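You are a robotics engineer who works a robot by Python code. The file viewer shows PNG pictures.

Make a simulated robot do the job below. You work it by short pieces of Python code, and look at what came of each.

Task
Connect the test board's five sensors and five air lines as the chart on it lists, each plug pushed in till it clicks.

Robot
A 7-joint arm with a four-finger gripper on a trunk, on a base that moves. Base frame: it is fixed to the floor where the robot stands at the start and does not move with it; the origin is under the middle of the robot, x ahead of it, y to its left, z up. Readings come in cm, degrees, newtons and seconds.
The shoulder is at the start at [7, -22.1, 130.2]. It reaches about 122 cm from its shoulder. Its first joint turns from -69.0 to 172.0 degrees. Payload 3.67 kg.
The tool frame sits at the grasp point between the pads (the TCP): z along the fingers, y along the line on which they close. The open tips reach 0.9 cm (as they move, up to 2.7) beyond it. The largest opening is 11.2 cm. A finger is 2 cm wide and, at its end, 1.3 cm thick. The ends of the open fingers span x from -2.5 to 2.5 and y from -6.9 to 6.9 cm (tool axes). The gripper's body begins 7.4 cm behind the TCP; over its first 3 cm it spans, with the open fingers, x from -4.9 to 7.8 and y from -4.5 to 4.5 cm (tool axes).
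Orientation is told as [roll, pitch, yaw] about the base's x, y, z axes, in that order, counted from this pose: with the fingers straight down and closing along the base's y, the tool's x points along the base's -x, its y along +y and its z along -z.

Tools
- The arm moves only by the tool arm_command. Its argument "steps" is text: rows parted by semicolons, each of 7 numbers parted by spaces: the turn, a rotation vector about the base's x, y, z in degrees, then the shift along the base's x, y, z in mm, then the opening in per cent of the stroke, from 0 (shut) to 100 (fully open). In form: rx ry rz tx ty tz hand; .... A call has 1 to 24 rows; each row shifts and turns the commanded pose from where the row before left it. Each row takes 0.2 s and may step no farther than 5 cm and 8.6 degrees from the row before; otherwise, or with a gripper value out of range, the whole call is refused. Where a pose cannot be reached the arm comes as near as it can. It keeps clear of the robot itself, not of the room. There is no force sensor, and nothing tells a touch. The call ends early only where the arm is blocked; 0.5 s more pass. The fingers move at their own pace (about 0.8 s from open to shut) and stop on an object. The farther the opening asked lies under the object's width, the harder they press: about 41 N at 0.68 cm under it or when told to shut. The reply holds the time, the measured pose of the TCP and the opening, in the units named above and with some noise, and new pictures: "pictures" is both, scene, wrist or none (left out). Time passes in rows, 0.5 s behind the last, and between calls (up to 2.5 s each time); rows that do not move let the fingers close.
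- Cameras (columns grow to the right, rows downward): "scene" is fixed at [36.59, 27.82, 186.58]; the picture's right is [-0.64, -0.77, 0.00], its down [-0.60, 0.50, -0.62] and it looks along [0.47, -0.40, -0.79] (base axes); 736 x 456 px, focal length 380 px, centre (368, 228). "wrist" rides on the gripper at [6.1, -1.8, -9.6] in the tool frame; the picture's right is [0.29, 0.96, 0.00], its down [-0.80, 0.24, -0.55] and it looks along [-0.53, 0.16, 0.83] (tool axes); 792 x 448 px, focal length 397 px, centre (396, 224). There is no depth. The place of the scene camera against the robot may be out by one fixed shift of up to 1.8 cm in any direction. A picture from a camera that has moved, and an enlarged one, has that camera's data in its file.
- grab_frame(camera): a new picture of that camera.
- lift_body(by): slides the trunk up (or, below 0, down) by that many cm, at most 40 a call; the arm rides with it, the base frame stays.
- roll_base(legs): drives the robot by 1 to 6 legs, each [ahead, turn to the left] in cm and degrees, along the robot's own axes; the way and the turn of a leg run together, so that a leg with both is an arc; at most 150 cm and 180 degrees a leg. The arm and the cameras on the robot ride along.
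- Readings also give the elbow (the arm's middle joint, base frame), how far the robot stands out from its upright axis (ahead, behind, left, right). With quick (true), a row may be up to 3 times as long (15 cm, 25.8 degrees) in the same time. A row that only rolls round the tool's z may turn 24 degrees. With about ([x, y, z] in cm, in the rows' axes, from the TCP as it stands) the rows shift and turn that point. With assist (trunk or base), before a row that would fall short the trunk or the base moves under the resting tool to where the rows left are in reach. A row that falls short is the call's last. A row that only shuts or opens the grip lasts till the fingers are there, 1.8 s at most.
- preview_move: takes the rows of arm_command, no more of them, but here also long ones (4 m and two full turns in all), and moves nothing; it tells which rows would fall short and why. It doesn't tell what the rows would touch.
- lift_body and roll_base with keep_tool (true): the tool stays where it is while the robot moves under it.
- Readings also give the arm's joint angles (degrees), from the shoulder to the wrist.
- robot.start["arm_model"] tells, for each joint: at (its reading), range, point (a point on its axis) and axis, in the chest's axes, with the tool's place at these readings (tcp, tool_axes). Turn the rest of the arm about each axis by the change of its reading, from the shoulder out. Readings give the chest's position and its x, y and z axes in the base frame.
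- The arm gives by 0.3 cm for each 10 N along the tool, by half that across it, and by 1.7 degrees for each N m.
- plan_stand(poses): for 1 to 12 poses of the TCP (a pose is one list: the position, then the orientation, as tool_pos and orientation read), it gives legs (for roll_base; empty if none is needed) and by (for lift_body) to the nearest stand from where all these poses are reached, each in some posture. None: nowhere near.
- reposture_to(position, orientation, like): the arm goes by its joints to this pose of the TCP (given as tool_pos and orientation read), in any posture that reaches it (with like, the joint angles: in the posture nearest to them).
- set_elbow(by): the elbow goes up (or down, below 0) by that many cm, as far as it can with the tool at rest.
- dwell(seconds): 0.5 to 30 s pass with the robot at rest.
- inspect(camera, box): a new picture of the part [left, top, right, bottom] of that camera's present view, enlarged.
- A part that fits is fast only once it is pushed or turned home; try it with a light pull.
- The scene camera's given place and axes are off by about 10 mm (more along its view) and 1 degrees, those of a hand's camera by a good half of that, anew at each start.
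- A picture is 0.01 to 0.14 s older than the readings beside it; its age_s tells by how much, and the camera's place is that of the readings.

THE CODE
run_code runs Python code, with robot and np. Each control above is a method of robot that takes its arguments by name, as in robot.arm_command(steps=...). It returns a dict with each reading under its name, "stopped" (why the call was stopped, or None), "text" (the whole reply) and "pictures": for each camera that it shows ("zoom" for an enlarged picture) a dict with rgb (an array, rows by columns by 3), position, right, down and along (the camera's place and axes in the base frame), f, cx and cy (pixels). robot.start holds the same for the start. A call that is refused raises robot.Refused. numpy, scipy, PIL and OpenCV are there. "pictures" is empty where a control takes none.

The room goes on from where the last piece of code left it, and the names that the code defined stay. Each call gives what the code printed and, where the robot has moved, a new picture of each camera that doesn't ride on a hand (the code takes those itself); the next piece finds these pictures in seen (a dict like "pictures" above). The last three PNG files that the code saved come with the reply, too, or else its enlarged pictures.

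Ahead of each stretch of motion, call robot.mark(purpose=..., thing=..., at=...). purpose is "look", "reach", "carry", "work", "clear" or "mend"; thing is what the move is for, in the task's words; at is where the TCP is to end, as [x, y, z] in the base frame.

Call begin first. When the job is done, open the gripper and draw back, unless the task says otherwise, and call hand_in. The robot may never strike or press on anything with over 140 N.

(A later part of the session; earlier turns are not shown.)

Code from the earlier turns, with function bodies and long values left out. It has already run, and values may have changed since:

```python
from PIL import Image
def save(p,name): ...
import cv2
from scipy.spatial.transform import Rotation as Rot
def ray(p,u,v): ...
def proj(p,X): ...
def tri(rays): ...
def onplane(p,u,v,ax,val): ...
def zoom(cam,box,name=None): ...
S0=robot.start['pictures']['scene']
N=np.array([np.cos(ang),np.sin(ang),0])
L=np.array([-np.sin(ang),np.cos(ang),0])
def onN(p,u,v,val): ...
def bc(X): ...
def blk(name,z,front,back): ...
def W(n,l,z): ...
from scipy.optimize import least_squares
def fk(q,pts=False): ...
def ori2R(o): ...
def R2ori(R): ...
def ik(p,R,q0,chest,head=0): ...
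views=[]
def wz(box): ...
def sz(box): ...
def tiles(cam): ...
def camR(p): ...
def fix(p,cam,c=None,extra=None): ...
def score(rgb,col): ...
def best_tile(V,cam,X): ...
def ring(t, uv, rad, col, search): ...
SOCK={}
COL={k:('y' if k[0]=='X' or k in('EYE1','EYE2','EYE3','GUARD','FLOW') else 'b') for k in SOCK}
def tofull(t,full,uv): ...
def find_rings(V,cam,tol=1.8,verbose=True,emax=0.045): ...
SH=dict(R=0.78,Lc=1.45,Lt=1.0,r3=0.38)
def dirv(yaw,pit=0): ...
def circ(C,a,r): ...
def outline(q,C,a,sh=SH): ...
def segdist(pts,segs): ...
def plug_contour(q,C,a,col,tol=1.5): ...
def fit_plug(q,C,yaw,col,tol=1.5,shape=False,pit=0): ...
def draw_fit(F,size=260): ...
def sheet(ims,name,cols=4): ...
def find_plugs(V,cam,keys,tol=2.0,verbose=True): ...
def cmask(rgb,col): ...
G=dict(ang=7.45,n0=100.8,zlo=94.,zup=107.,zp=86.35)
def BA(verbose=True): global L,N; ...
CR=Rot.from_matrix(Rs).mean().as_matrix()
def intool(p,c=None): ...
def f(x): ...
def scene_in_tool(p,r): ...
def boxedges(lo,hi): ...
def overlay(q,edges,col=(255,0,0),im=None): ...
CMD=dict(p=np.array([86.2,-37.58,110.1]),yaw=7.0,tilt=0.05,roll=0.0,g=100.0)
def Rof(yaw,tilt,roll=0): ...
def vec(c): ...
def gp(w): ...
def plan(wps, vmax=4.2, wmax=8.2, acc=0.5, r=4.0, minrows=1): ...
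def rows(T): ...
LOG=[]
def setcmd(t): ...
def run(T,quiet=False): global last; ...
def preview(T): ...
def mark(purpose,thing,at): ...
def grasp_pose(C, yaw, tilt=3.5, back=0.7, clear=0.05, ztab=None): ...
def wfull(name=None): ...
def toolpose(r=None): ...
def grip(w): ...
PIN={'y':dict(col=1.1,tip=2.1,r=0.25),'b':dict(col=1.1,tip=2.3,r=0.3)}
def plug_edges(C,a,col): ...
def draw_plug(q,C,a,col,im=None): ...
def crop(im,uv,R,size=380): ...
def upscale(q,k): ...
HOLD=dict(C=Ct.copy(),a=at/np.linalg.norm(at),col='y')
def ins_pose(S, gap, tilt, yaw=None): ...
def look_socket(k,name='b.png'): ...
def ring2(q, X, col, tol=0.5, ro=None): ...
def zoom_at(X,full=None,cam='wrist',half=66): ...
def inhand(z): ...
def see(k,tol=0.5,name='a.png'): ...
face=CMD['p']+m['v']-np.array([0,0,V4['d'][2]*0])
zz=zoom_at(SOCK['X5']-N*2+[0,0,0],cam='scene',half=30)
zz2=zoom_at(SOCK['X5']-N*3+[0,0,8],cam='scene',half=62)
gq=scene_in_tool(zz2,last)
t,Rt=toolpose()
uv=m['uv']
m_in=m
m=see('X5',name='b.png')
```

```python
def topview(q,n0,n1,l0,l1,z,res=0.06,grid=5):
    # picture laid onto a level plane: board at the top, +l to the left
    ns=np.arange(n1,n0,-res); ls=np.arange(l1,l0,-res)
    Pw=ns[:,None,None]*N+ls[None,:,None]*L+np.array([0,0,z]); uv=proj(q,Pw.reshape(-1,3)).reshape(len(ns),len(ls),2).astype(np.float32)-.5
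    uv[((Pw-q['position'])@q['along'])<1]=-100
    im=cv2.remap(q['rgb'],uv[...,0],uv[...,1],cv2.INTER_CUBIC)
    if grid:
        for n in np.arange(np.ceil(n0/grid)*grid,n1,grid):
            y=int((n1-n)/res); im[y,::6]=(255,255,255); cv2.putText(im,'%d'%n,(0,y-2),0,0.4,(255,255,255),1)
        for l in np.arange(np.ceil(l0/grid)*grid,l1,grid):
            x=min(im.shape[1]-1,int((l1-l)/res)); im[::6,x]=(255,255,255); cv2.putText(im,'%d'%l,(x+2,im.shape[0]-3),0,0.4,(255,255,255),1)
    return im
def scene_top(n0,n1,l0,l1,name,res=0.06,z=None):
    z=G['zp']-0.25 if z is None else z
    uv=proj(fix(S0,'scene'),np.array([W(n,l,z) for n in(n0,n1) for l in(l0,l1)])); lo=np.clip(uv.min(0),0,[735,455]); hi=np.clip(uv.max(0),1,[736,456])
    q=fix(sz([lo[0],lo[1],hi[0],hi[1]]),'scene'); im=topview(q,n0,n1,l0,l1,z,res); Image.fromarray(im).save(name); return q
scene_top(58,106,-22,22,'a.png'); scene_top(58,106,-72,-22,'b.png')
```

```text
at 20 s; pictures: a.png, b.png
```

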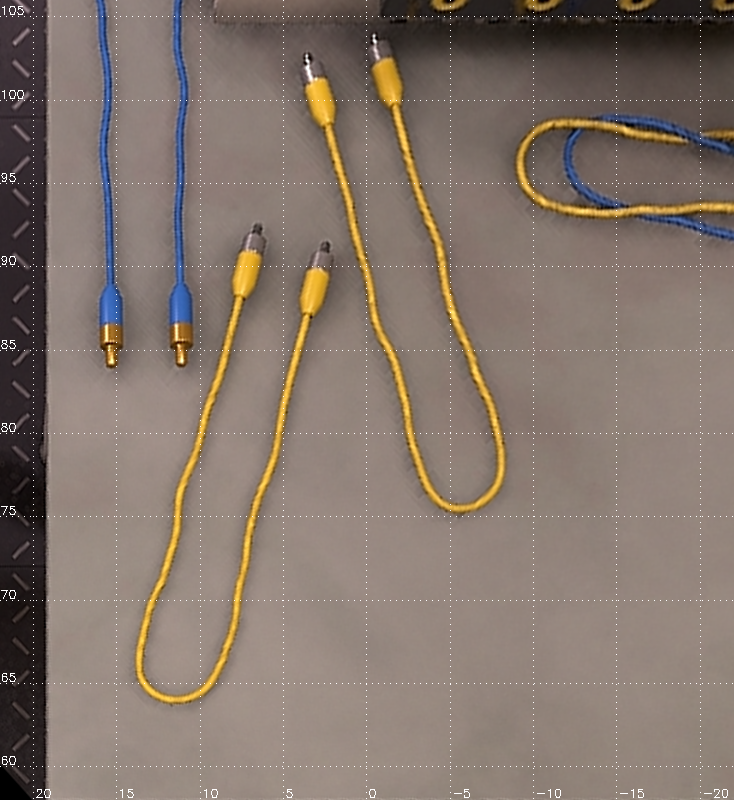

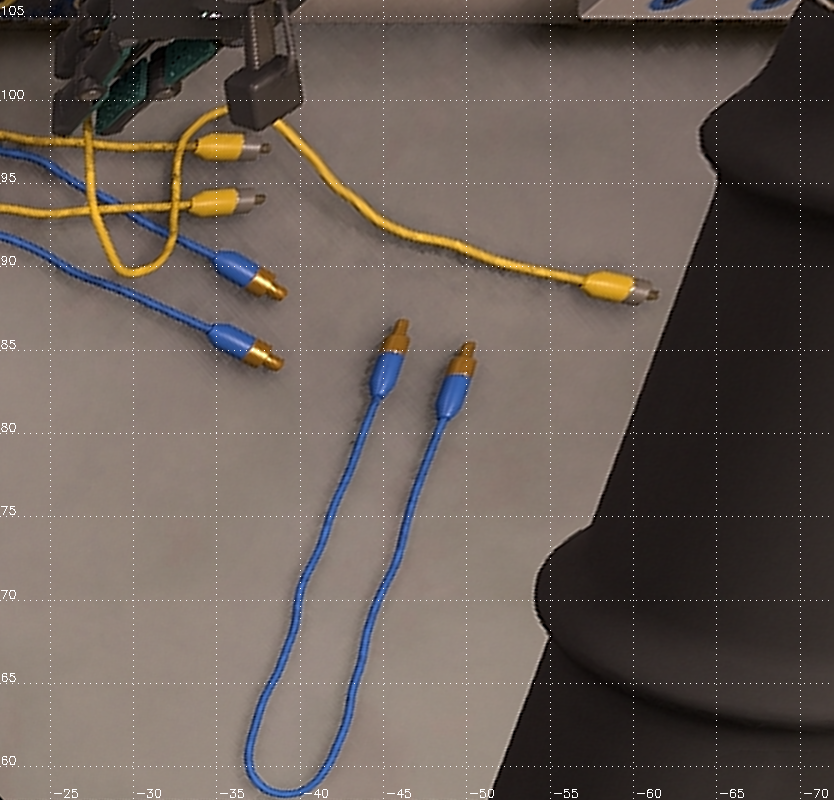

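```python
mark('clear','yellow plug in X5',CMD['p']+[0,0,5]-N*3)
grip(3.0)
m_rel=see('X5',name='c.png')
ZTAB=G['zp']-0.69
hook=W(80.6,-5.1,ZTAB+0.08+2.55)
mark('reach','loop of the yellow lead under the hub',hook)
T=plan([dict(p=CMD['p']+[0,0,4.5]-N*2.5,r=2.5),dict(p=hook+[0,0,9]+N*1-L*3,yaw=G['ang']+12,tilt=0,g=gp(0.4),r=5),dict(p=hook+[0,0,3])])
preview(T); r=run(T); wfull('a.png'); zz=zoom_at(SOCK['X5']-N*1,cam='scene',half=25); save(zz,'b.png')
```

```text
t 20.4 rows 1 at [ 95.89 -23.51  95.22] err [ 0.12  0.07 -0.02] rot [0.3  0.1  0.07] w 2.96 q [140.8, -12.7, -8.1, 110.8, 32.9, -28.5, -27.4] 
X5 tip->hole (n,l,z) [-1.035, 0.048, 0.087] ring r 0.952 frac 0.69 slip 0.555 collar gap if in 0.115 side 0.066
9 every row is in reach
t 23.0 rows 9 at [80.48 -5.1  90.62] err [-0.12  0.   -0.01] rot [0.06 0.22 0.14] w 0.4 q [144.6, -13.9, 17.2, 123.8, 3.2, -18.7, 5.9]
at 23 s; pictures: scene, c.png, a.png, b.png
```

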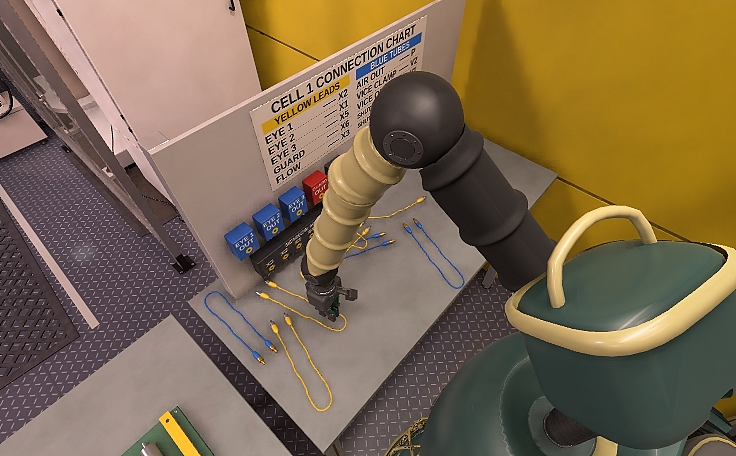

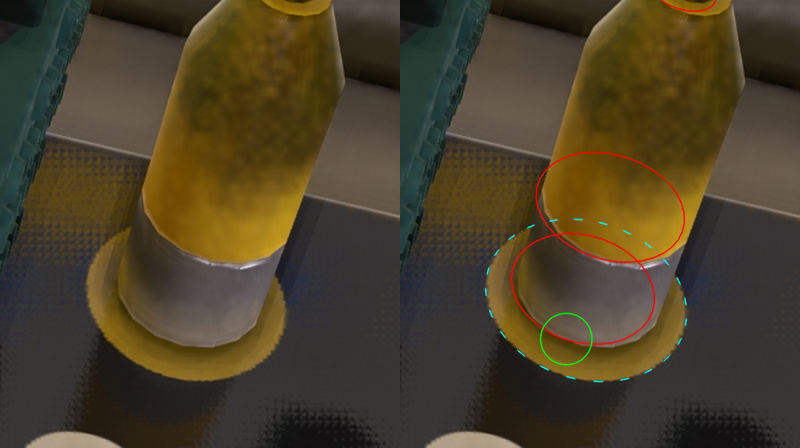

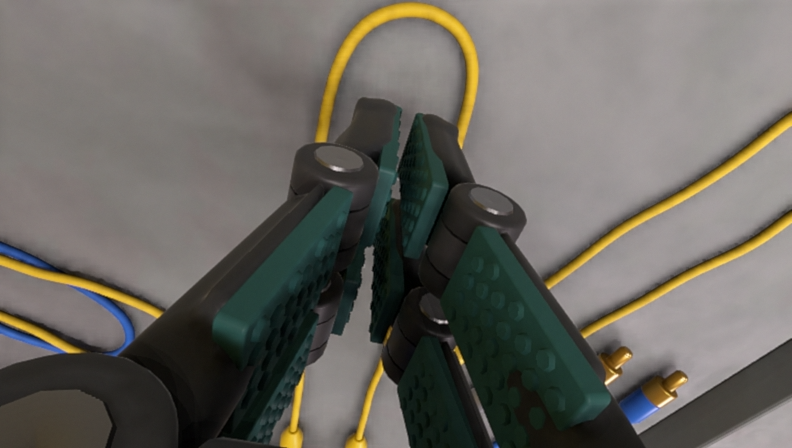

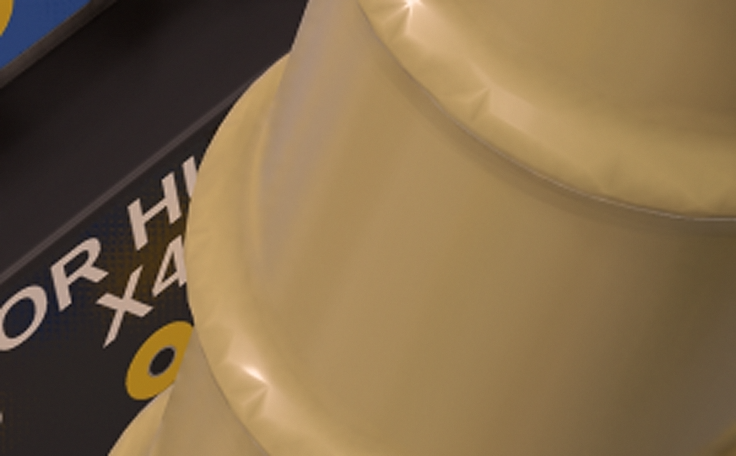

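```python
print(bc(m_rel['ring']['X']-SOCK['X5']),bc(m['ring']['X']-SOCK['X5']),bc(m_in['ring']['X']-SOCK['X5']))
print([bc(x['full']['position']) for x in (m_rel,m,m_in)])
end=W(68.6,-9.6,hook[2])
mark('work','draw the yellow lead out from under the hub',end)
T=plan([dict(p=hook,r=0.3),dict(p=end,r=0.3),dict(p=end+N*1.2+L*0.4+[0,0,3])],vmax=2.0,acc=0.6)
preview(T); r=run(T); wfull('a.png'); scene_top(58,106,-25,22,'b.png')
```

```text
[ 0.    0.04 -0.04] [0.   0.04 0.01] [ 0.    0.01 -0.21]
[array([ 88.78, -25.49, 103.9 ]), array([ 88.99, -25.4 , 104.08]), array([ 89.21, -25.45, 104.18])]
11 every row is in reach
t 25.7 rows 11 at [69.8  -9.03 90.48] err [ 0.    0.17 -0.15] rot [0.08 0.12 0.14] w 0.4 q [148.9, -12.1, 18.5, 138.6, 3.2, -8.4, 5.8]
at 26 s; pictures: scene, a.png, b.png
```

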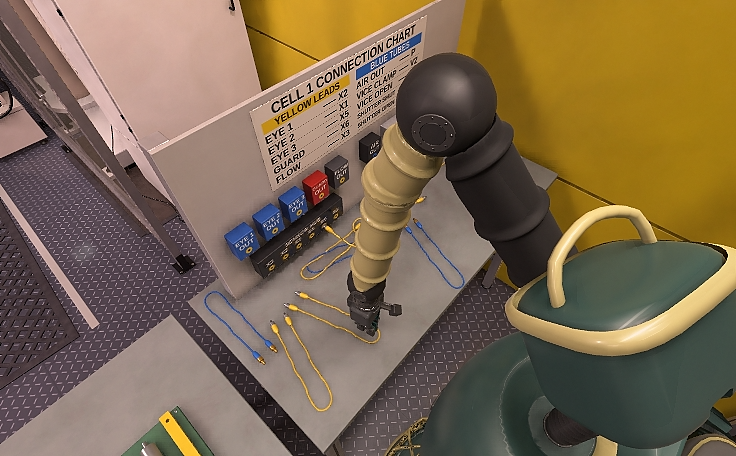

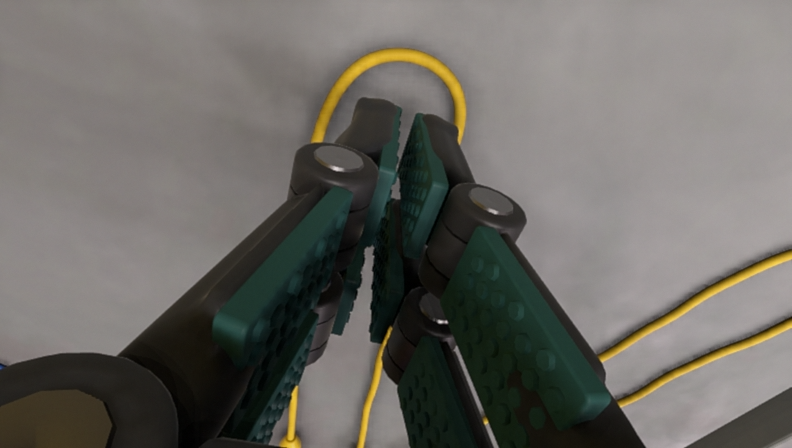

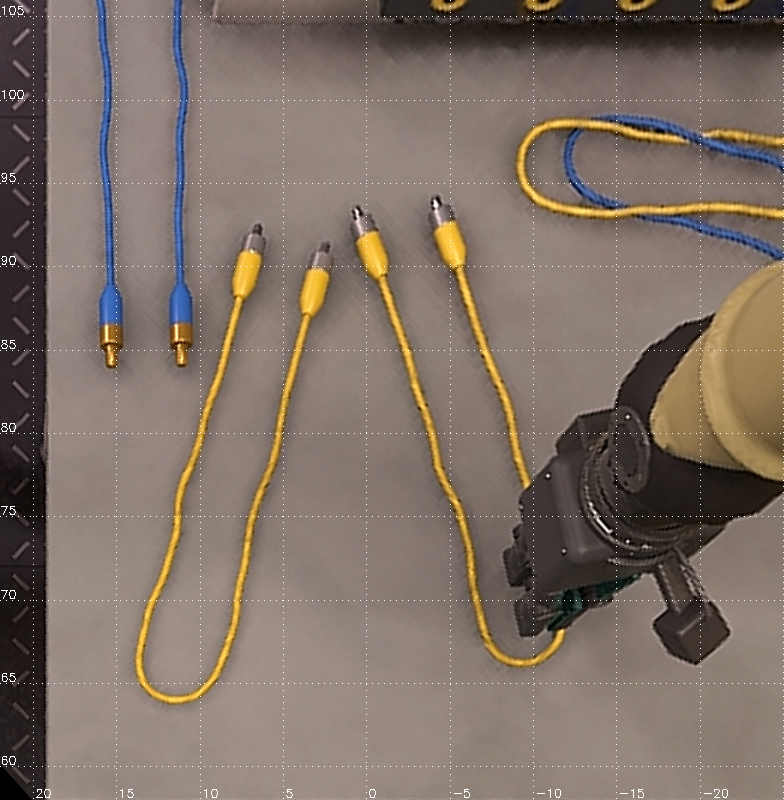

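```python
zz=zoom_at(SOCK['X5']-N*1.5,cam='scene',half=20); q=fix(zz,'scene')
def fit_seated(qs,S,col):
    # plug pose from one or more views: gap, side, up, yaw, pitch
    C0=S-N*1.2; cons=[(q,)+plug_contour(q,C0,N,col,0.6) for q in qs]
    def f(x):
        a=dirv(G['ang']+x[3],x[4]); C=S-N*x[0]+L*x[1]+[0,0,x[2]]-a*1.1
        return np.concatenate([segdist(p,outline(q,C,a,dict(SH,R=0.68)))/sc for q,p,c,sc in cons]+[x[1:3]*0.02])
    s=least_squares(f,[0.1,0,0,0,0],loss='cauchy',f_scale=0.02,x_scale=[1,1,1,30,30]); return s.x,np.median(np.abs(s.fun))
ims=[draw_plug(q,SOCK['X5']-N*(1.1+g_),N,'y')[50:400,200:560] for g_ in (0,0.15)]
Image.fromarray(np.hstack([zz['rgb'][50:400,200:560]]+ims)).save('a.png')
qw=fix(m_rel['z'],'wrist',extra=np.r_[SOCK['X5']-m_rel['ring']['X'],0,0,0])
print(fit_seated([q],SOCK['X5'],'y'),fit_seated([q,qw],SOCK['X5'],'y'))
def locate(n,l,yawb,col,cam='scene',tol=1.5,name=None):
    C=W(n,l,G['zp']); zz=zoom_at(C-dirv(yawb+G['ang'])*0.5,cam=cam,half=61 if cam=='scene' else 110); F=fit_plug(fix(zz,cam),C,yawb+G['ang'],col,tol)
    print(cam,'C',bc(F['C'])[:2],'dir',round(F['yaw']-G['ang'],1),'R',round(F['x'][3],3),'err',round(F['err'],3))
    if name: sheet([draw_fit(F,300)],name,1)
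    return F
F1=locate(92.4,-4.7,16,'y'); F2=locate(91.8,0,18,'y')
```

```text
(array([0.31, 0.2 , 0.41, 0.86, 4.66]), np.float64(0.003829145206602434)) (array([0.07, 0.02, 0.02, 0.83, 4.45]), np.float64(0.00856364056841094))
scene C [92.19 -4.62] dir 19.4 R 0.678 err 0.008
scene C [91.59  0.05] dir 20.5 R 0.678 err 0.007
at 26 s; pictures: a.png
```

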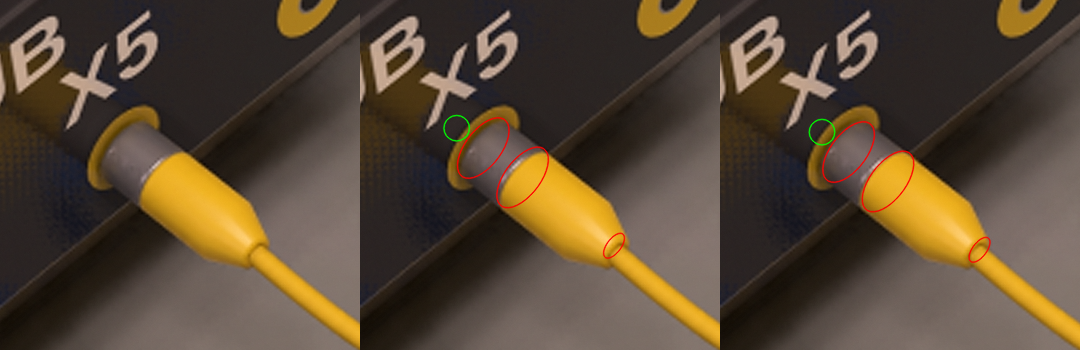

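```python
TP=4.0
def gpose(F,tilt=None,back=0.7,clear=0.03):
    return grasp_pose(np.r_[F['C'][:2],G['zp']],F['yaw'],TP if tilt is None else tilt,back,clear,G['zp']-0.69)
def near_yaw(y,ref=None):
    ref=CMD['yaw'] if ref is None else ref
    return y+360*np.round((ref-y)/360)
def relook(F,col,name='a.png',tol=1.0):
    full=wfull(); zz=zoom_at(F['C']-dirv(F['yaw'])*0.5,full,half=110); F2=fit_plug(fix(zz,'wrist'),F['C'],F['yaw'],col,tol)
    print('wrist C',bc(F2['C'])[:2],'moved',bc(F2['C']-F['C'])[:2],'dir',round(F2['yaw']-G['ang'],1),'R',round(F2['x'][3],3),'err',round(F2['err'],3))
    if name: Image.fromarray(np.hstack([full['rgb'],draw_fit(F2,448)])).save(name)
    return F2
g=gpose(F1); mark('reach','yellow lead plug',g)
T=plan([dict(p=CMD['p']+[0,0,3]+N*4,g=gp(1.5),r=3),dict(p=g+[0,0,5]-N*2,yaw=F1['yaw'],tilt=TP,g=gp(3.0),r=2),dict(p=g+[0,0,3])]); r=run(T)
F=relook(F1,'y')
```

```text
t 27.6 rows 7 at [89.06 -5.78 90.48] err [ 0.03 -0.05 -0.27] rot [-0.25  0.12  0.18] w 2.99 q [140.2, -11.4, 14.5, 114.9, -2.3, -20.2, -0.2] 
wrist C [92.28 -4.47] moved [0.09 0.15] dir 19.2 R 0.704 err 0.008
at 28 s; pictures: scene, a.png
```

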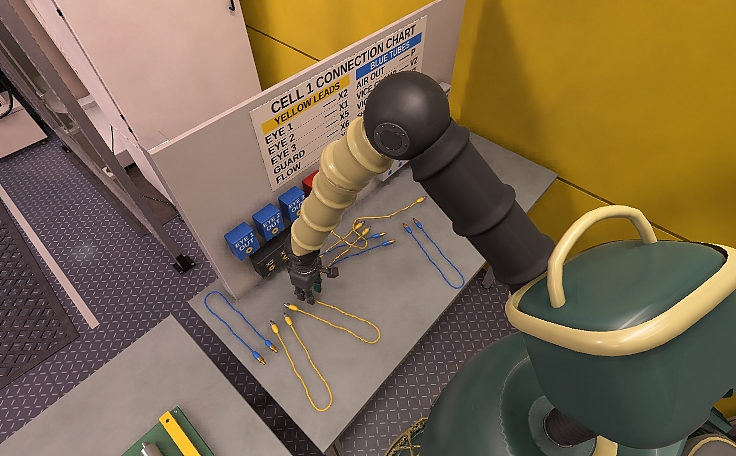

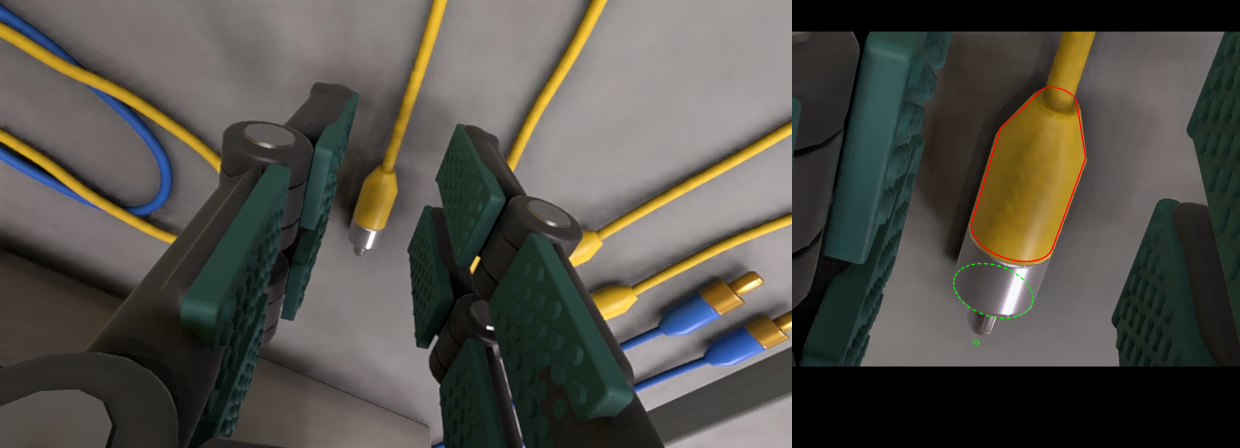

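```python
CT=np.array([6.06,-1.82,-9.56])
def campose(p=None):
    p=p or wfull(); Rt=camR(p)@CR.T; return np.array(p['position'])-Rt@CT,Rt
def settled():
    t,Rt=campose(); er=np.degrees(Rot.from_matrix(Rt@Rof(CMD['yaw'],CMD['tilt'],CMD['roll']).T).as_rotvec()); print('settled err',bc(t-CMD['p']),'rot',bc(er)); return t-CMD['p']
settled()
for V in views: print(campose(V['full'])[0]-V['r']['tool_pos'])
for r_,c in LOG:
    p,Rf=fk(np.array(r_['joint angles'])); A=np.array(r_['chest axes']).T
    print(bc(np.array(r_['tool_pos'])-c[:3]), bc(A@p+r_['chest position']-c[:3]), r_['chest position'], r_['chest axes'][0], r_['trunk travel left (down, up)'])
```

```text
settled err [-0.01 -0.04 -0.12] rot [-0.26  0.11  0.31]
[ 0.02  0.02 -0.02]
[-0.19 -0.04 -0.13]
[ 0.04 -0.05 -0.01]
[ 0.05  0.04 -0.11]
[-0.06 -0.08 -0.08]
[ 0.02 -0.05 -0.06] [-0.08 -0.08 -0.12] [23.99, 1.29, 118.33] [0.9926, 0.1212, -0.0003] [-63.0, 21.0]
[0.06 0.02 0.01] [0.02 0.11 0.12] [23.99, 1.4, 118.32] [0.9926, 0.1212, 0.0002] [-63.0, 21.0]
[ 0.06 -0.    0.03] [0.04 0.07 0.06] [24.02, 1.4, 118.3] [0.9926, 0.1213, -0.0001] [-63.0, 21.0]
[ 0.02  0.05 -0.05] [-0.12  0.12  0.01] [23.93, 1.46, 118.24] [0.9926, 0.1213, -0.0003] [-63.0, 21.0]
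[-0.21  0.02 -0.1 ] [-0.36  0.04  0.08] [23.88, 1.46, 118.24] [0.9926, 0.1211, 0.0002] [-63.0, 21.0]
[-0.39  0.07  0.1 ] [-0.36  0.03  0.1 ] [23.96, 1.42, 118.21] [0.9926, 0.121, 0.0007] [-63.0, 21.0]
[-0.69  0.07  0.08] [-0.62 -0.01  0.14] [23.91, 1.41, 118.21] [0.9926, 0.121, 0.0012] [-63.0, 21.0]
[ 0.19  0.09 -0.09] [0.26 0.02 0.04] [24.08, 1.42, 118.22] [0.9926, 0.1216, -0.0005] [-63.0, 21.0]
[ 0.37  0.08 -0.1 ] [ 0.4   0.05 -0.02] [24.13, 1.42, 118.22] [0.9926, 0.1214, -0.0011] [-63.0, 21.0]
[ 0.12  0.07 -0.02] [ 0.03 -0.01 -0.03] [24.06, 1.42, 118.22] [0.9927, 0.121, -0.0004] [-63.0, 21.0]
[-0.12  0.   -0.01] [-0.2  -0.01 -0.02] [24.04, 1.41, 118.2] [0.9926, 0.1212, -0.0003] [-63.0, 21.0]
[ 0.    0.17 -0.15] [-0.04  0.07 -0.01] [24.04, 1.4, 118.2] [0.9926, 0.1212, -0.0002] [-63.0, 21.0]
[ 0.03 -0.05 -0.27] [ 0.02 -0.1  -0.26] [24.04, 1.4, 118.2] [0.9926, 0.1212, -0.0002] [-63.0, 21.0]
at 28 s; pictures: none, as the robot has not moved
```

```python
def close_on(F,col,dz=0.0,tilt=None,back=0.7,dxy=np.zeros(3),w=0.6):
    tilt=TP if tilt is None else tilt
    g=gpose(F,tilt,back)+[0,0,dz]+dxy
    T=plan([dict(p=g,yaw=near_yaw(F['yaw']),tilt=tilt)],vmax=2.0,acc=0.6); t=T[-1].copy(); t[6]=gp(w)
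    r=run(np.vstack([T,t]))
    th=np.radians(tilt); a=np.array([-np.cos(th),0,np.sin(th)])
    HOLD.update(C=Rof(CMD['yaw'],tilt).T@(np.r_[F['C'][:2],G['zp']]-gpose(F,tilt,back)),a=a,col=col,tilt=tilt); HOLD['C'][1]=0
    return r
def check_hold(name='a.png'):
    full=wfull(); z=wz([290,190,420,320]); sh=inhand(z); HOLD['C']=HOLD['C']+HOLD['a']*sh; HOLD['z']=z
    print('in hand',HOLD['C'],'shift',round(sh,2))
    if name: Image.fromarray(np.hstack([full['rgb'],draw_plug(intool(z),HOLD['C'],HOLD['a'],HOLD['col'])[:,250:600]])).save(name)
close_on(F,'y',dz=0.12); settled(); check_hold()
```

```text
t 29.0 rows 4 at [89.15 -5.67 87.85] err [ 0.04 -0.1  -0.02] rot [ 0.03 -0.09 -0.11] w 1.39 q [137.6, -12.1, 14.0, 114.4, -2.1, -17.7, 0.2] 
settled err [ 0.04 -0.05 -0.02] rot [ 0.09 -0.05 -0.05]
in hand [-3.08  0.    2.28] shift -0.12
at 29 s; pictures: scene, a.png
```

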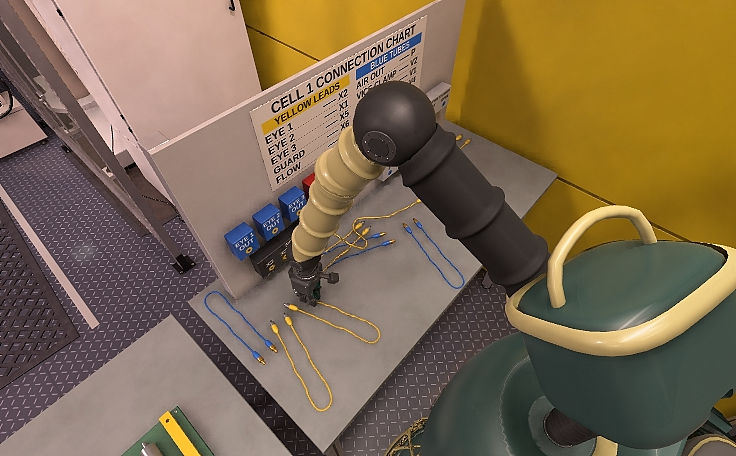

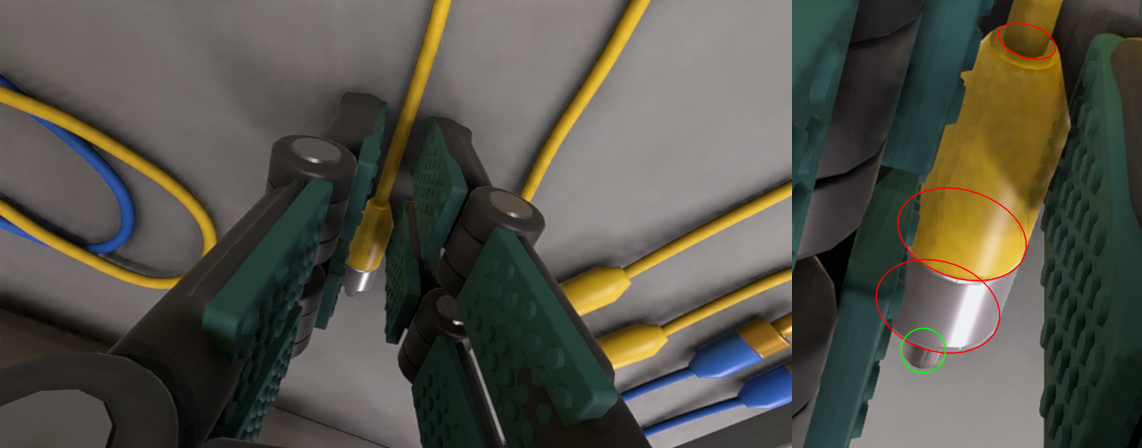

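```python
def close_on(F,col,dz=0.0,tilt=None,back=0.7,dxy=np.zeros(3),w=0.6,roll=0.0):
    tilt=TP if tilt is None else tilt
    g0=gpose(F,tilt,back); g=g0+[0,0,dz]+dxy
    T=plan([dict(p=g,yaw=near_yaw(F['yaw']),tilt=tilt)],vmax=2.0,acc=0.6); t=T[-1].copy(); t[6]=gp(w)
    r=run(np.vstack([T,t])); zt_=(r['tool_pos'][2]+campose()[0][2])/2
    th=np.radians(tilt); a=np.array([-np.cos(th),0,np.sin(th)])
    HOLD.update(C=Rof(CMD['yaw'],tilt).T@(np.r_[F['C'][:2],G['zp']]-np.r_[g0[:2],zt_]),a=a,col=col,tilt=tilt); HOLD['C'][1]=0
    return r
HOLD['C'][2]+=0.10; check_hold(None)
def see(k,tol=0.5,name='a.png',upd=True):
    full=wfull(); uv=proj(intool(full),HOLD['C']+HOLD['a']*1.2)
    z=wz([uv[0]-90,uv[1]-62,uv[0]+90,uv[1]+48]); q=fix(z,'wrist')
    R_=ring2(q,SOCK[k],COL[k],tol); uvr=proj(q,R_['X']); qi=intool(z)
    depth=(R_['X']-q['position'])@q['along']; depth*=1+0.7*(RO[COL[k]]/R_['r']-1); o,d=ray(qi,*uvr); St=o+d*depth/(d@qi['along'])
    sh=inhand(z); Cn=HOLD['C']+HOLD['a']*sh
    A=np.stack([HOLD['a'][[0,2]],-d[[0,2]]],1); s_,lam=np.linalg.solve(A,(o-Cn)[[0,2]])
    tip=Cn+HOLD['a']*PIN[HOLD['col']]['tip']; Rc=Rof(CMD['yaw'],CMD['tilt'],CMD['roll']); v=Rc@(St-tip)
    im=draw_plug(qi,Cn,HOLD['a'],HOLD['col']); c=circ(R_['X'],N,R_['r'])[0]; im=overlay(q,[(c[i],c[(i+1)%72]) for i in range(0,72,3)],(0,255,255),im)
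    img=np.hstack([z['rgb'][:,200:600],im[:,200:600]])
    if name: Image.fromarray(img).save(name)
    e=campose(full)[0]-CMD['p']
    print(k,'tip->hole',bc(v).round(2).tolist(),'r',round(R_['r'],3),'frac',round(R_['frac'],2),'slip',round(sh,2),'gap if in',round(s_-1.1,2),'side',round((o+d*lam)[1],2),'ring off',bc(R_['X']-SOCK[k])[1:],'lag',bc(e))
    return dict(v=v,sh=sh,gap=s_-1.1,z=z,full=full,ring=R_,uv=tofull(z,full,uvr),img=img,e=e)
RO={'y':0.96,'b':0.955}
TI=5.6
pre=ins_pose(SOCK['X3'],0.6,TI)+[0,0,0.08]; mark('carry','yellow lead plug to X3',pre)
T=plan([dict(p=CMD['p']+[0,0,5],r=3),dict(p=pre-N*3.5,yaw=G['ang'],tilt=TI,r=2.5),dict(p=pre)],vmax=3,acc=0.45); r=run(T)
m=see('X3'); wfull('b.png')
```

```text
in hand [-3.17  0.    2.38] shift 0.09
t 31.1 rows 8 at [ 94.76 -13.19  95.3 ] err [-0.03 -0.01 -0.2 ] rot [0.1  0.   0.15] w 1.39 q [142.4, -8.5, 7.3, 110.6, 3.2, -25.5, 7.2] 
X3 tip->hole [0.64, 0.04, 0.12] r 0.952 frac 0.54 slip 0.0 gap if in 1.76 side 0.05 ring off [-0.01  0.04] lag [ 0.03 -0.07 -0.22]
at 31 s; pictures: scene, a.png, b.png
```

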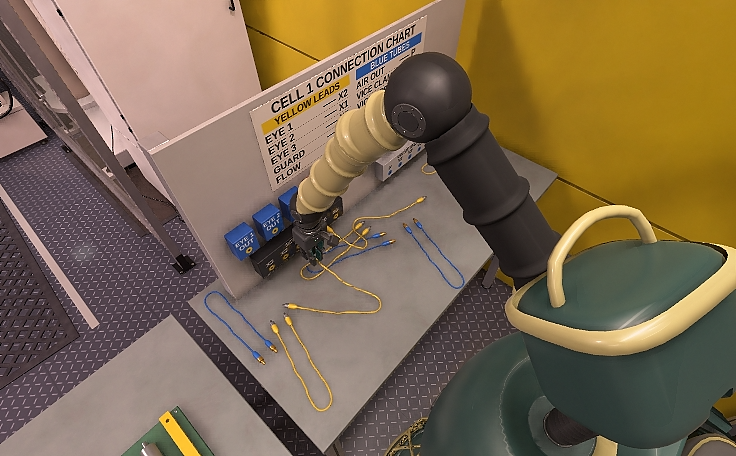

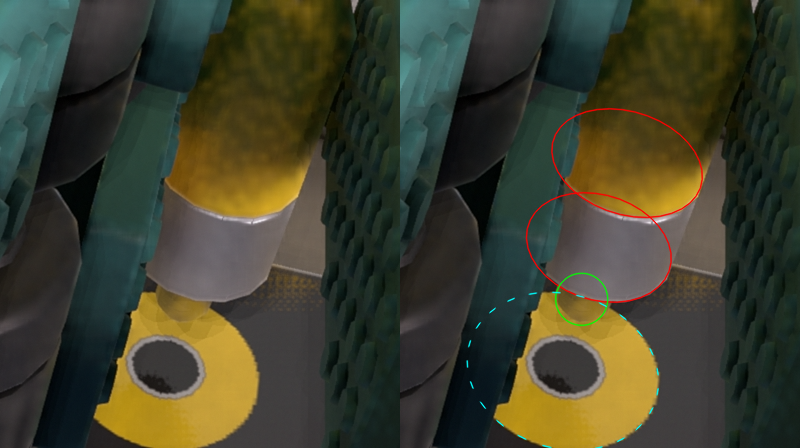

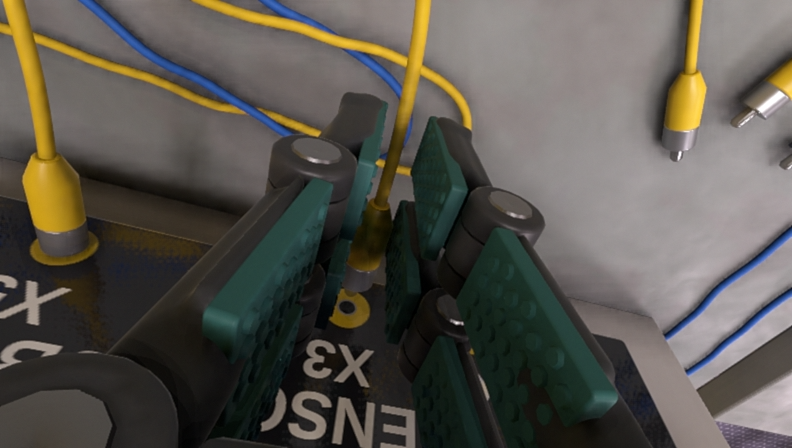

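```python
z5=zoom_at(SOCK['X5']-N*1.0,half=66); q5=fix(z5,'wrist'); R5=ring2(q5,SOCK['X5'],'y',0.3); print(R5['r'],R5['frac'],bc(R5['X']-SOCK['X5']))
q5=fix(z5,'wrist',extra=np.r_[SOCK['X5']-R5['X'],0,0,0]); x5,e5=fit_seated([q,qw,q5],SOCK['X5'],'y'); print(x5,e5)
a5=dirv(G['ang']+x5[3],x5[4]); Image.fromarray(draw_plug(q5,SOCK['X5']-N*x5[0]+L*x5[1]+[0,0,x5[2]]-a5*1.1,a5,'y')).save('c.png')
face=CMD['p']+m['v']; mark('work','push yellow plug into X3',face+N*1.0)
r=run(plan([dict(p=face-N*0.3,r=0.1),dict(p=face+N*0.55)],vmax=0.4,acc=1)); m=see('X3',name='b.png')
```

```text
0.9522517937529856 0.5111111111111111 [0.   0.03 0.04]
[0.06 0.02 0.01 1.04 4.41] 0.00889708469935833
t 32.3 rows 4 at [ 95.78 -13.06  95.61] err [-0.18  0.08 -0.01] rot [ 0.1   0.2  -0.05] w 1.39 q [141.9, -8.5, 7.2, 109.1, 3.1, -26.7, 7.2] 
X3 tip->hole [-0.28, 0.0, -0.06] r 0.957 frac 0.42 slip -0.0 gap if in 0.67 side -0.0 ring off [-0.02 -0.05] lag [-0.26 -0.08 -0.2 ]
at 32 s; pictures: scene, c.png, b.png
```

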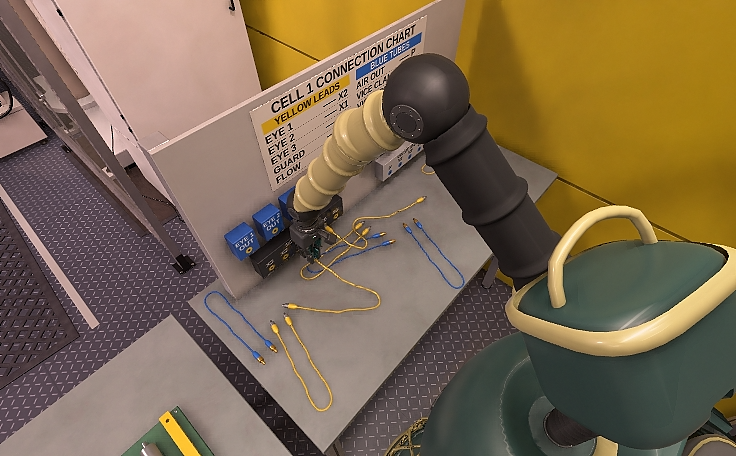

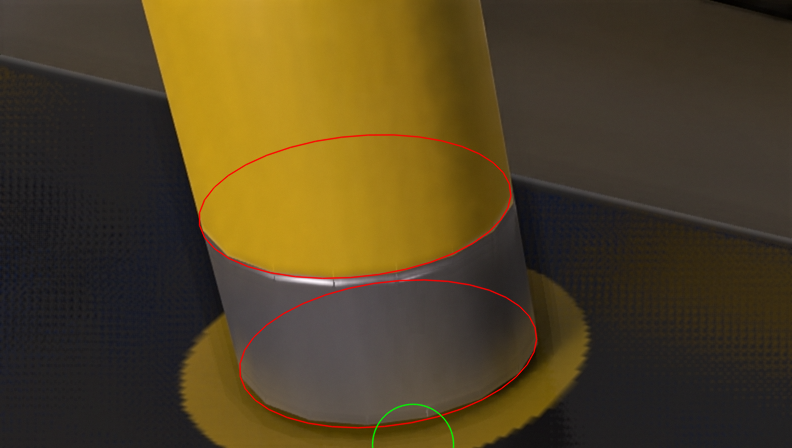

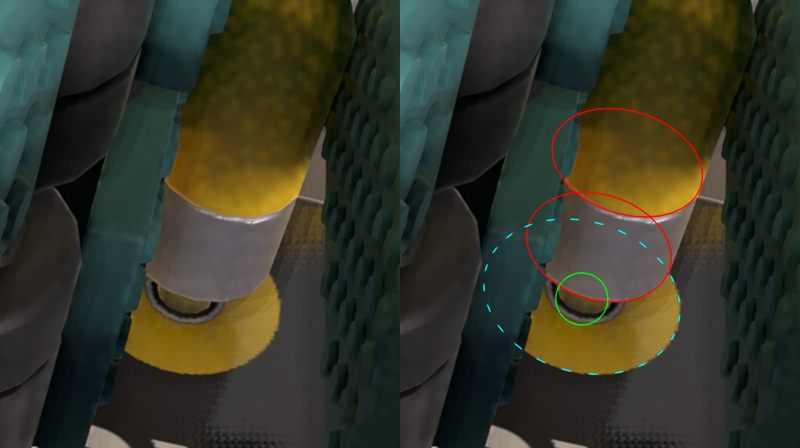

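```python
r=run(plan([dict(p=face+N*1.05)],vmax=0.3,acc=1)); m1=see('X3',name=None)
r=run(plan([dict(p=face+N*1.6)],vmax=0.3,acc=1)); m2=see('X3',name=None)
Image.fromarray(np.vstack([m1['img'],m2['img']])).save('a.png')
```

```text
t 33.1 rows 3 at [ 96.08 -13.11  95.72] err [-0.39  0.04  0.1 ] rot [0.1  0.5  0.05] w 1.39 q [141.5, -8.6, 7.1, 108.4, 3.1, -27.4, 7.3] 
X3 tip->hole [-0.51, 0.01, -0.1] r 0.955 frac 0.42 slip 0.0 gap if in 0.4 side -0.0 ring off [0.04 0.08] lag [-0.52 -0.01 -0.02]
t 33.8 rows 3 at [ 96.42 -13.05  95.57] err [-0.6   0.09 -0.05] rot [-0.    0.6   0.04] w 1.39 q [141.2, -8.6, 7.0, 107.7, 3.0, -27.9, 7.2] 
X3 tip->hole [-0.94, -0.0, -0.08] r 0.961 frac 0.42 slip 0.0 gap if in 0.0 side -0.01 ring off [0.06 0.03] lag [-0.68  0.01 -0.03]
at 34 s; pictures: scene, a.png
```

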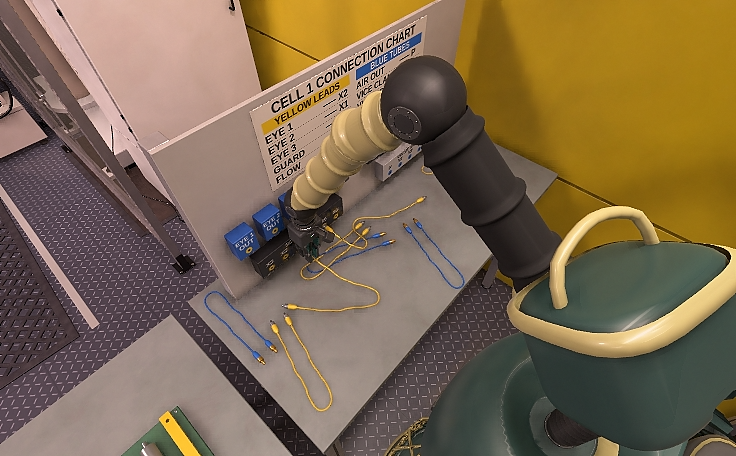

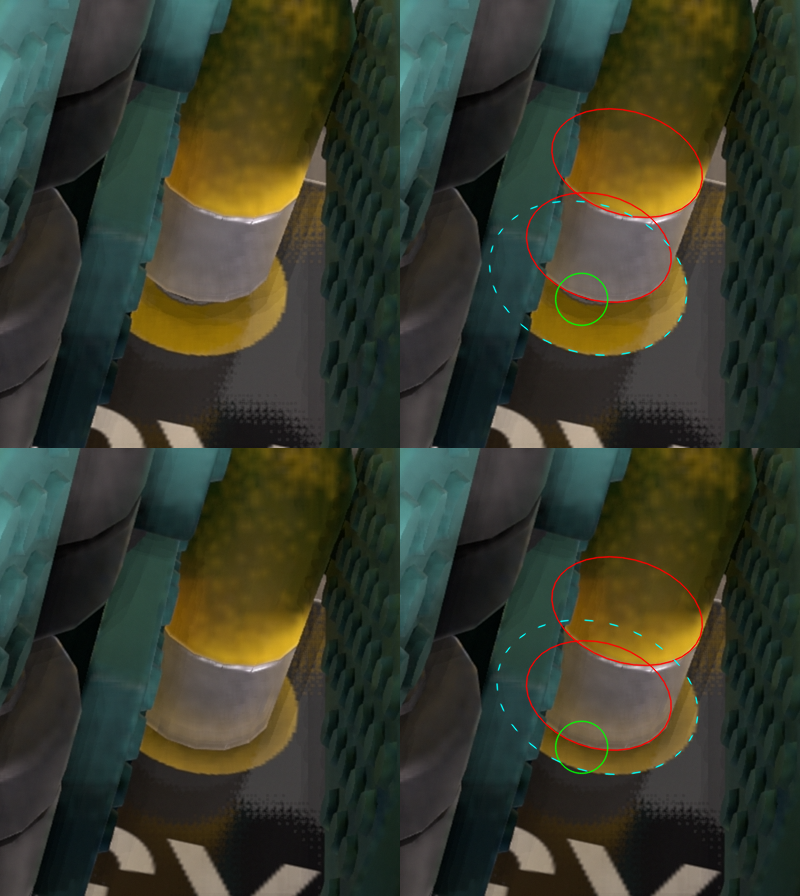

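```python
r=run(plan([dict(p=face+N*0.6)],vmax=0.5,acc=1)); m3=see('X3',name='a.png'); print(m3['uv']-m2['uv'])
qs=scene_top(70,106,-72,-22,'b.png'); F1=locate(88.6,-59.6,-97,'y',name='c.png')
```

```text
t 34.7 rows 3 at [ 96.4  -13.18  95.47] err [ 0.39 -0.04 -0.15] rot [ 0.1  -0.4  -0.05] w 1.39 q [141.7, -8.7, 7.0, 108.7, 3.1, -26.4, 7.3] 
X3 tip->hole [-0.89, 0.01, -0.11] r 0.951 frac 0.42 slip 0.0 gap if in 0.03 side 0.0 ring off [0.01 0.08] lag [ 0.31 -0.03 -0.11]
[0.03 0.48]
Traceback (most recent call last):
  File "code47", line 3, in <module>
    qs=scene_top(70,106,-72,-22,'b.png'); F1=locate(88.6,-59.6,-97,'y',name='c.png')
  File "code37", line 17, in scene_top
    q=fix(sz([lo[0],lo[1],hi[0],hi[1]]),'scene'); im=topview(q,n0,n1,l0,l1,z,res); Image.fromarray(im).save(name); return q
                                                     ~~~~~~~^^^^^^^^^^^^^^^^^^^^^
  File "code37", line 10, in topview
    y=int((n1-n)/res); im[y,::6]=(255,255,255); cv2.putText(im,'%d'%n,(0,y-2),0,0.4,(255,255,255),1)
                       ~~^^^^^^^
IndexError: index 600 is out of bounds for axis 0 with size 600
at 35 s; pictures: scene, a.png
```

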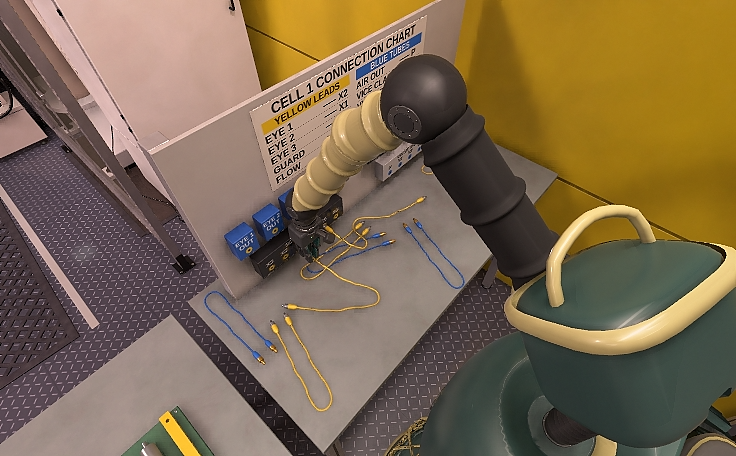

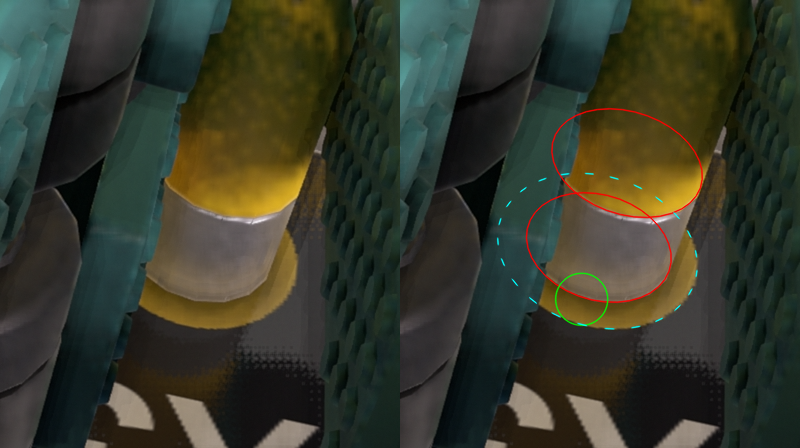

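```python
def topview(q,n0,n1,l0,l1,z,res=0.06,grid=5):
    ns=np.arange(n1,n0,-res); ls=np.arange(l1,l0,-res)
    Pw=ns[:,None,None]*N+ls[None,:,None]*L+np.array([0,0,z]); uv=proj(q,Pw.reshape(-1,3)).reshape(len(ns),len(ls),2).astype(np.float32)-.5
    uv[((Pw-q['position'])@q['along'])<1]=-100
    im=cv2.remap(q['rgb'],uv[...,0],uv[...,1],cv2.INTER_CUBIC)
    if grid:
        for n in np.arange(np.ceil(n0/grid)*grid,n1,grid):
            y=min(im.shape[0]-1,int((n1-n)/res)); im[y,::6]=(255,255,255); cv2.putText(im,'%d'%n,(0,y-2),0,0.4,(255,255,255),1)
        for l in np.arange(np.ceil(l0/grid)*grid,l1,grid):
            x=min(im.shape[1]-1,int((l1-l)/res)); im[::6,x]=(255,255,255); cv2.putText(im,'%d'%l,(x+2,im.shape[0]-3),0,0.4,(255,255,255),1)
    return im
qs=scene_top(70,106,-72,-16,'b.png'); F1=locate(88.6,-59.6,-97,'y',name='c.png')
```

```text
scene C [ 88.57 -59.25] dir -102.3 R 0.666 err 0.008
at 35 s; pictures: b.png, c.png
```

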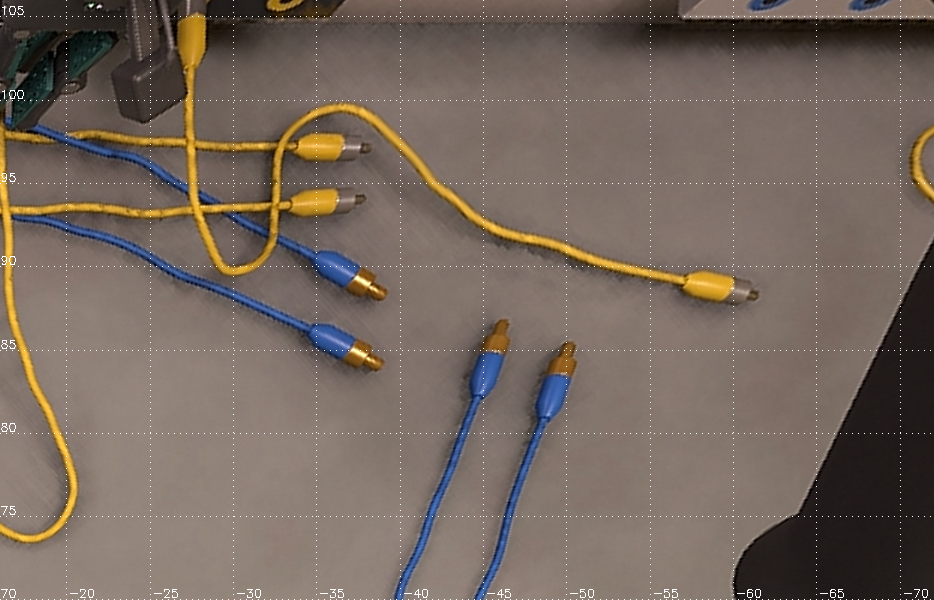

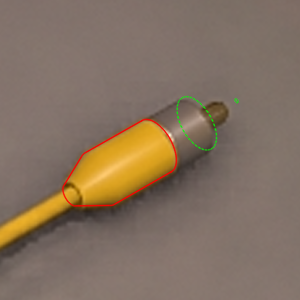

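```python
def release(k,w=3.0):
    mark('clear','plug in '+k,CMD['p']+[0,0,4]-N*3); t=vec(CMD); t[6]=gp(w); return t
def go(T,pre=None):
    if pre is not None: T=np.vstack([pre,T])
    return run(T)
def let_go(k,w=3.0):
    mark('clear','plug in '+k,CMD['p']+[0,0,4]-N*3); return grip(w)
TU=2.5; BU=0.25
let_go('X3'); m3r=see('X3',name='c.png')
g=gpose(F1,TU,BU); mark('reach','free plug of the X5 lead',g)
T=plan([dict(p=CMD['p']+[0,0,5]-N*3,r=3),dict(p=W(87,-45,99),yaw=F1['yaw']+15,tilt=TU,r=8),dict(p=g+[0,0,3.5],yaw=F1['yaw'])]); preview(T); r=run(T)
F=relook(F1,'y'); e=settled()
```

```text
t 35.4 rows 1 at [ 96.12 -13.1   95.51] err [ 0.1   0.04 -0.11] rot [-0.3   0.   -0.09] w 2.97 q [141.8, -9.0, 6.9, 108.7, 3.1, -26.8, 7.5] 
X3 tip->hole [-0.85, 0.05, -0.14] r 0.955 frac 0.71 slip 0.25 gap if in 0.03 side 0.04 ring off [ 0.14 -0.05] lag [ 0.01  0.07 -0.15]
17 every row is in reach
t 39.3 rows 17 at [ 89.16 -56.47  90.96] err [-0.02  0.   -0.23] rot [0.12 0.08 0.09] w 2.97 q [132.7, 6.1, -30.5, 104.9, 29.6, -33.4, 50.3] 
wrist C [ 88.46 -59.28] moved [-0.11 -0.02] dir -102.0 R 0.692 err 0.008
settled err [-0.05 -0.04 -0.17] rot [0.16 0.18 0.12]
at 39 s; pictures: scene, c.png, a.png
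```

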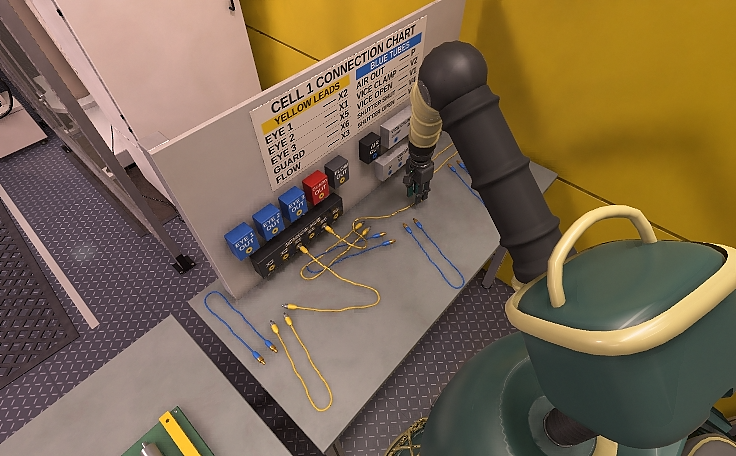

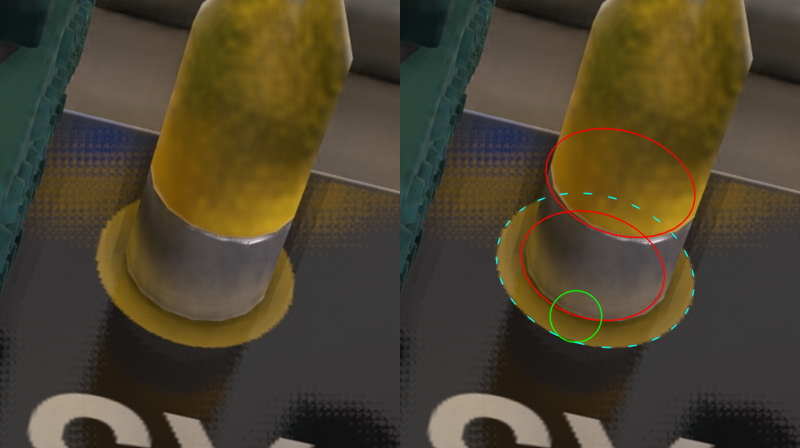

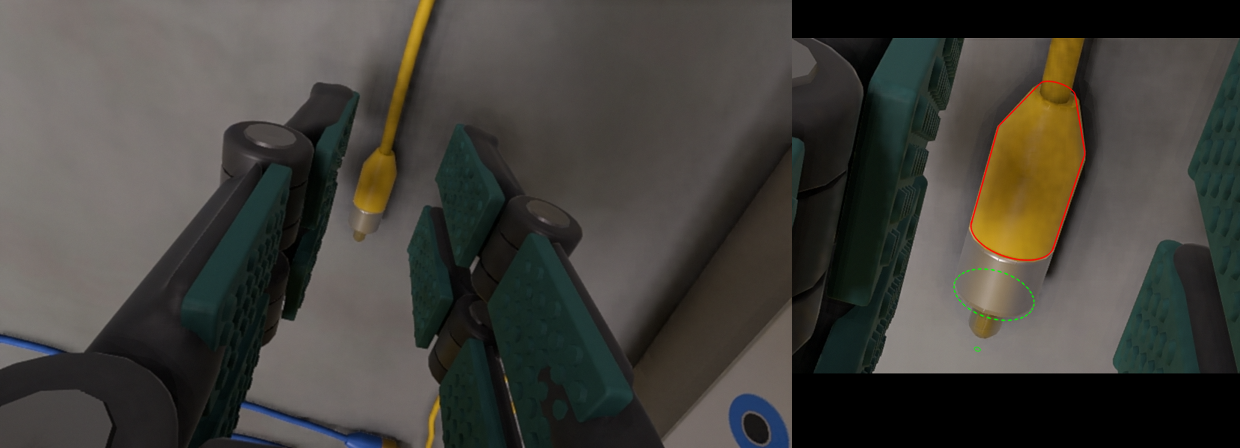

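```python
def seat_view(k,gap=0.0):
    zz=zoom_at(SOCK[k]-N*1.5,cam='scene',half=20); q=fix(zz,'scene'); uv=proj(q,SOCK[k]-N*1.6); sc=q['f']/((SOCK[k]-q['position'])@q['along'])
    return q,crop(zz['rgb'],uv,sc*2.6,300),crop(draw_plug(q,SOCK[k]-N*(1.1+gap),N,COL[k]),uv,sc*2.6,300)
q3,a,b=seat_view('X3'); q5s,c,d=seat_view('X5'); sheet([a,b,c,d],'b.png')
qw3=fix(m3r['z'],'wrist',extra=np.r_[SOCK['X3']-m3r['ring']['X'],0,0,0]); print(fit_seated([q3,qw3],SOCK['X3'],'y'))
close_on(F,'y',dz=0.05,tilt=TU,back=BU); check_hold()
```

```text
(array([0.03, 0.02, 0.06, 0.41, 3.34]), np.float64(0.00913599892473522))
t 40.8 rows 5 at [ 89.   -56.58  87.7 ] err [-0.05 -0.08 -0.04] rot [-0.   0.  -0.1] w 1.34 q [130.3, 7.6, -29.1, 104.6, 30.2, -30.4, 49.7] 
in hand [-2.63  0.    2.15] shift -0.11
at 41 s; pictures: scene, b.png, a.png
```

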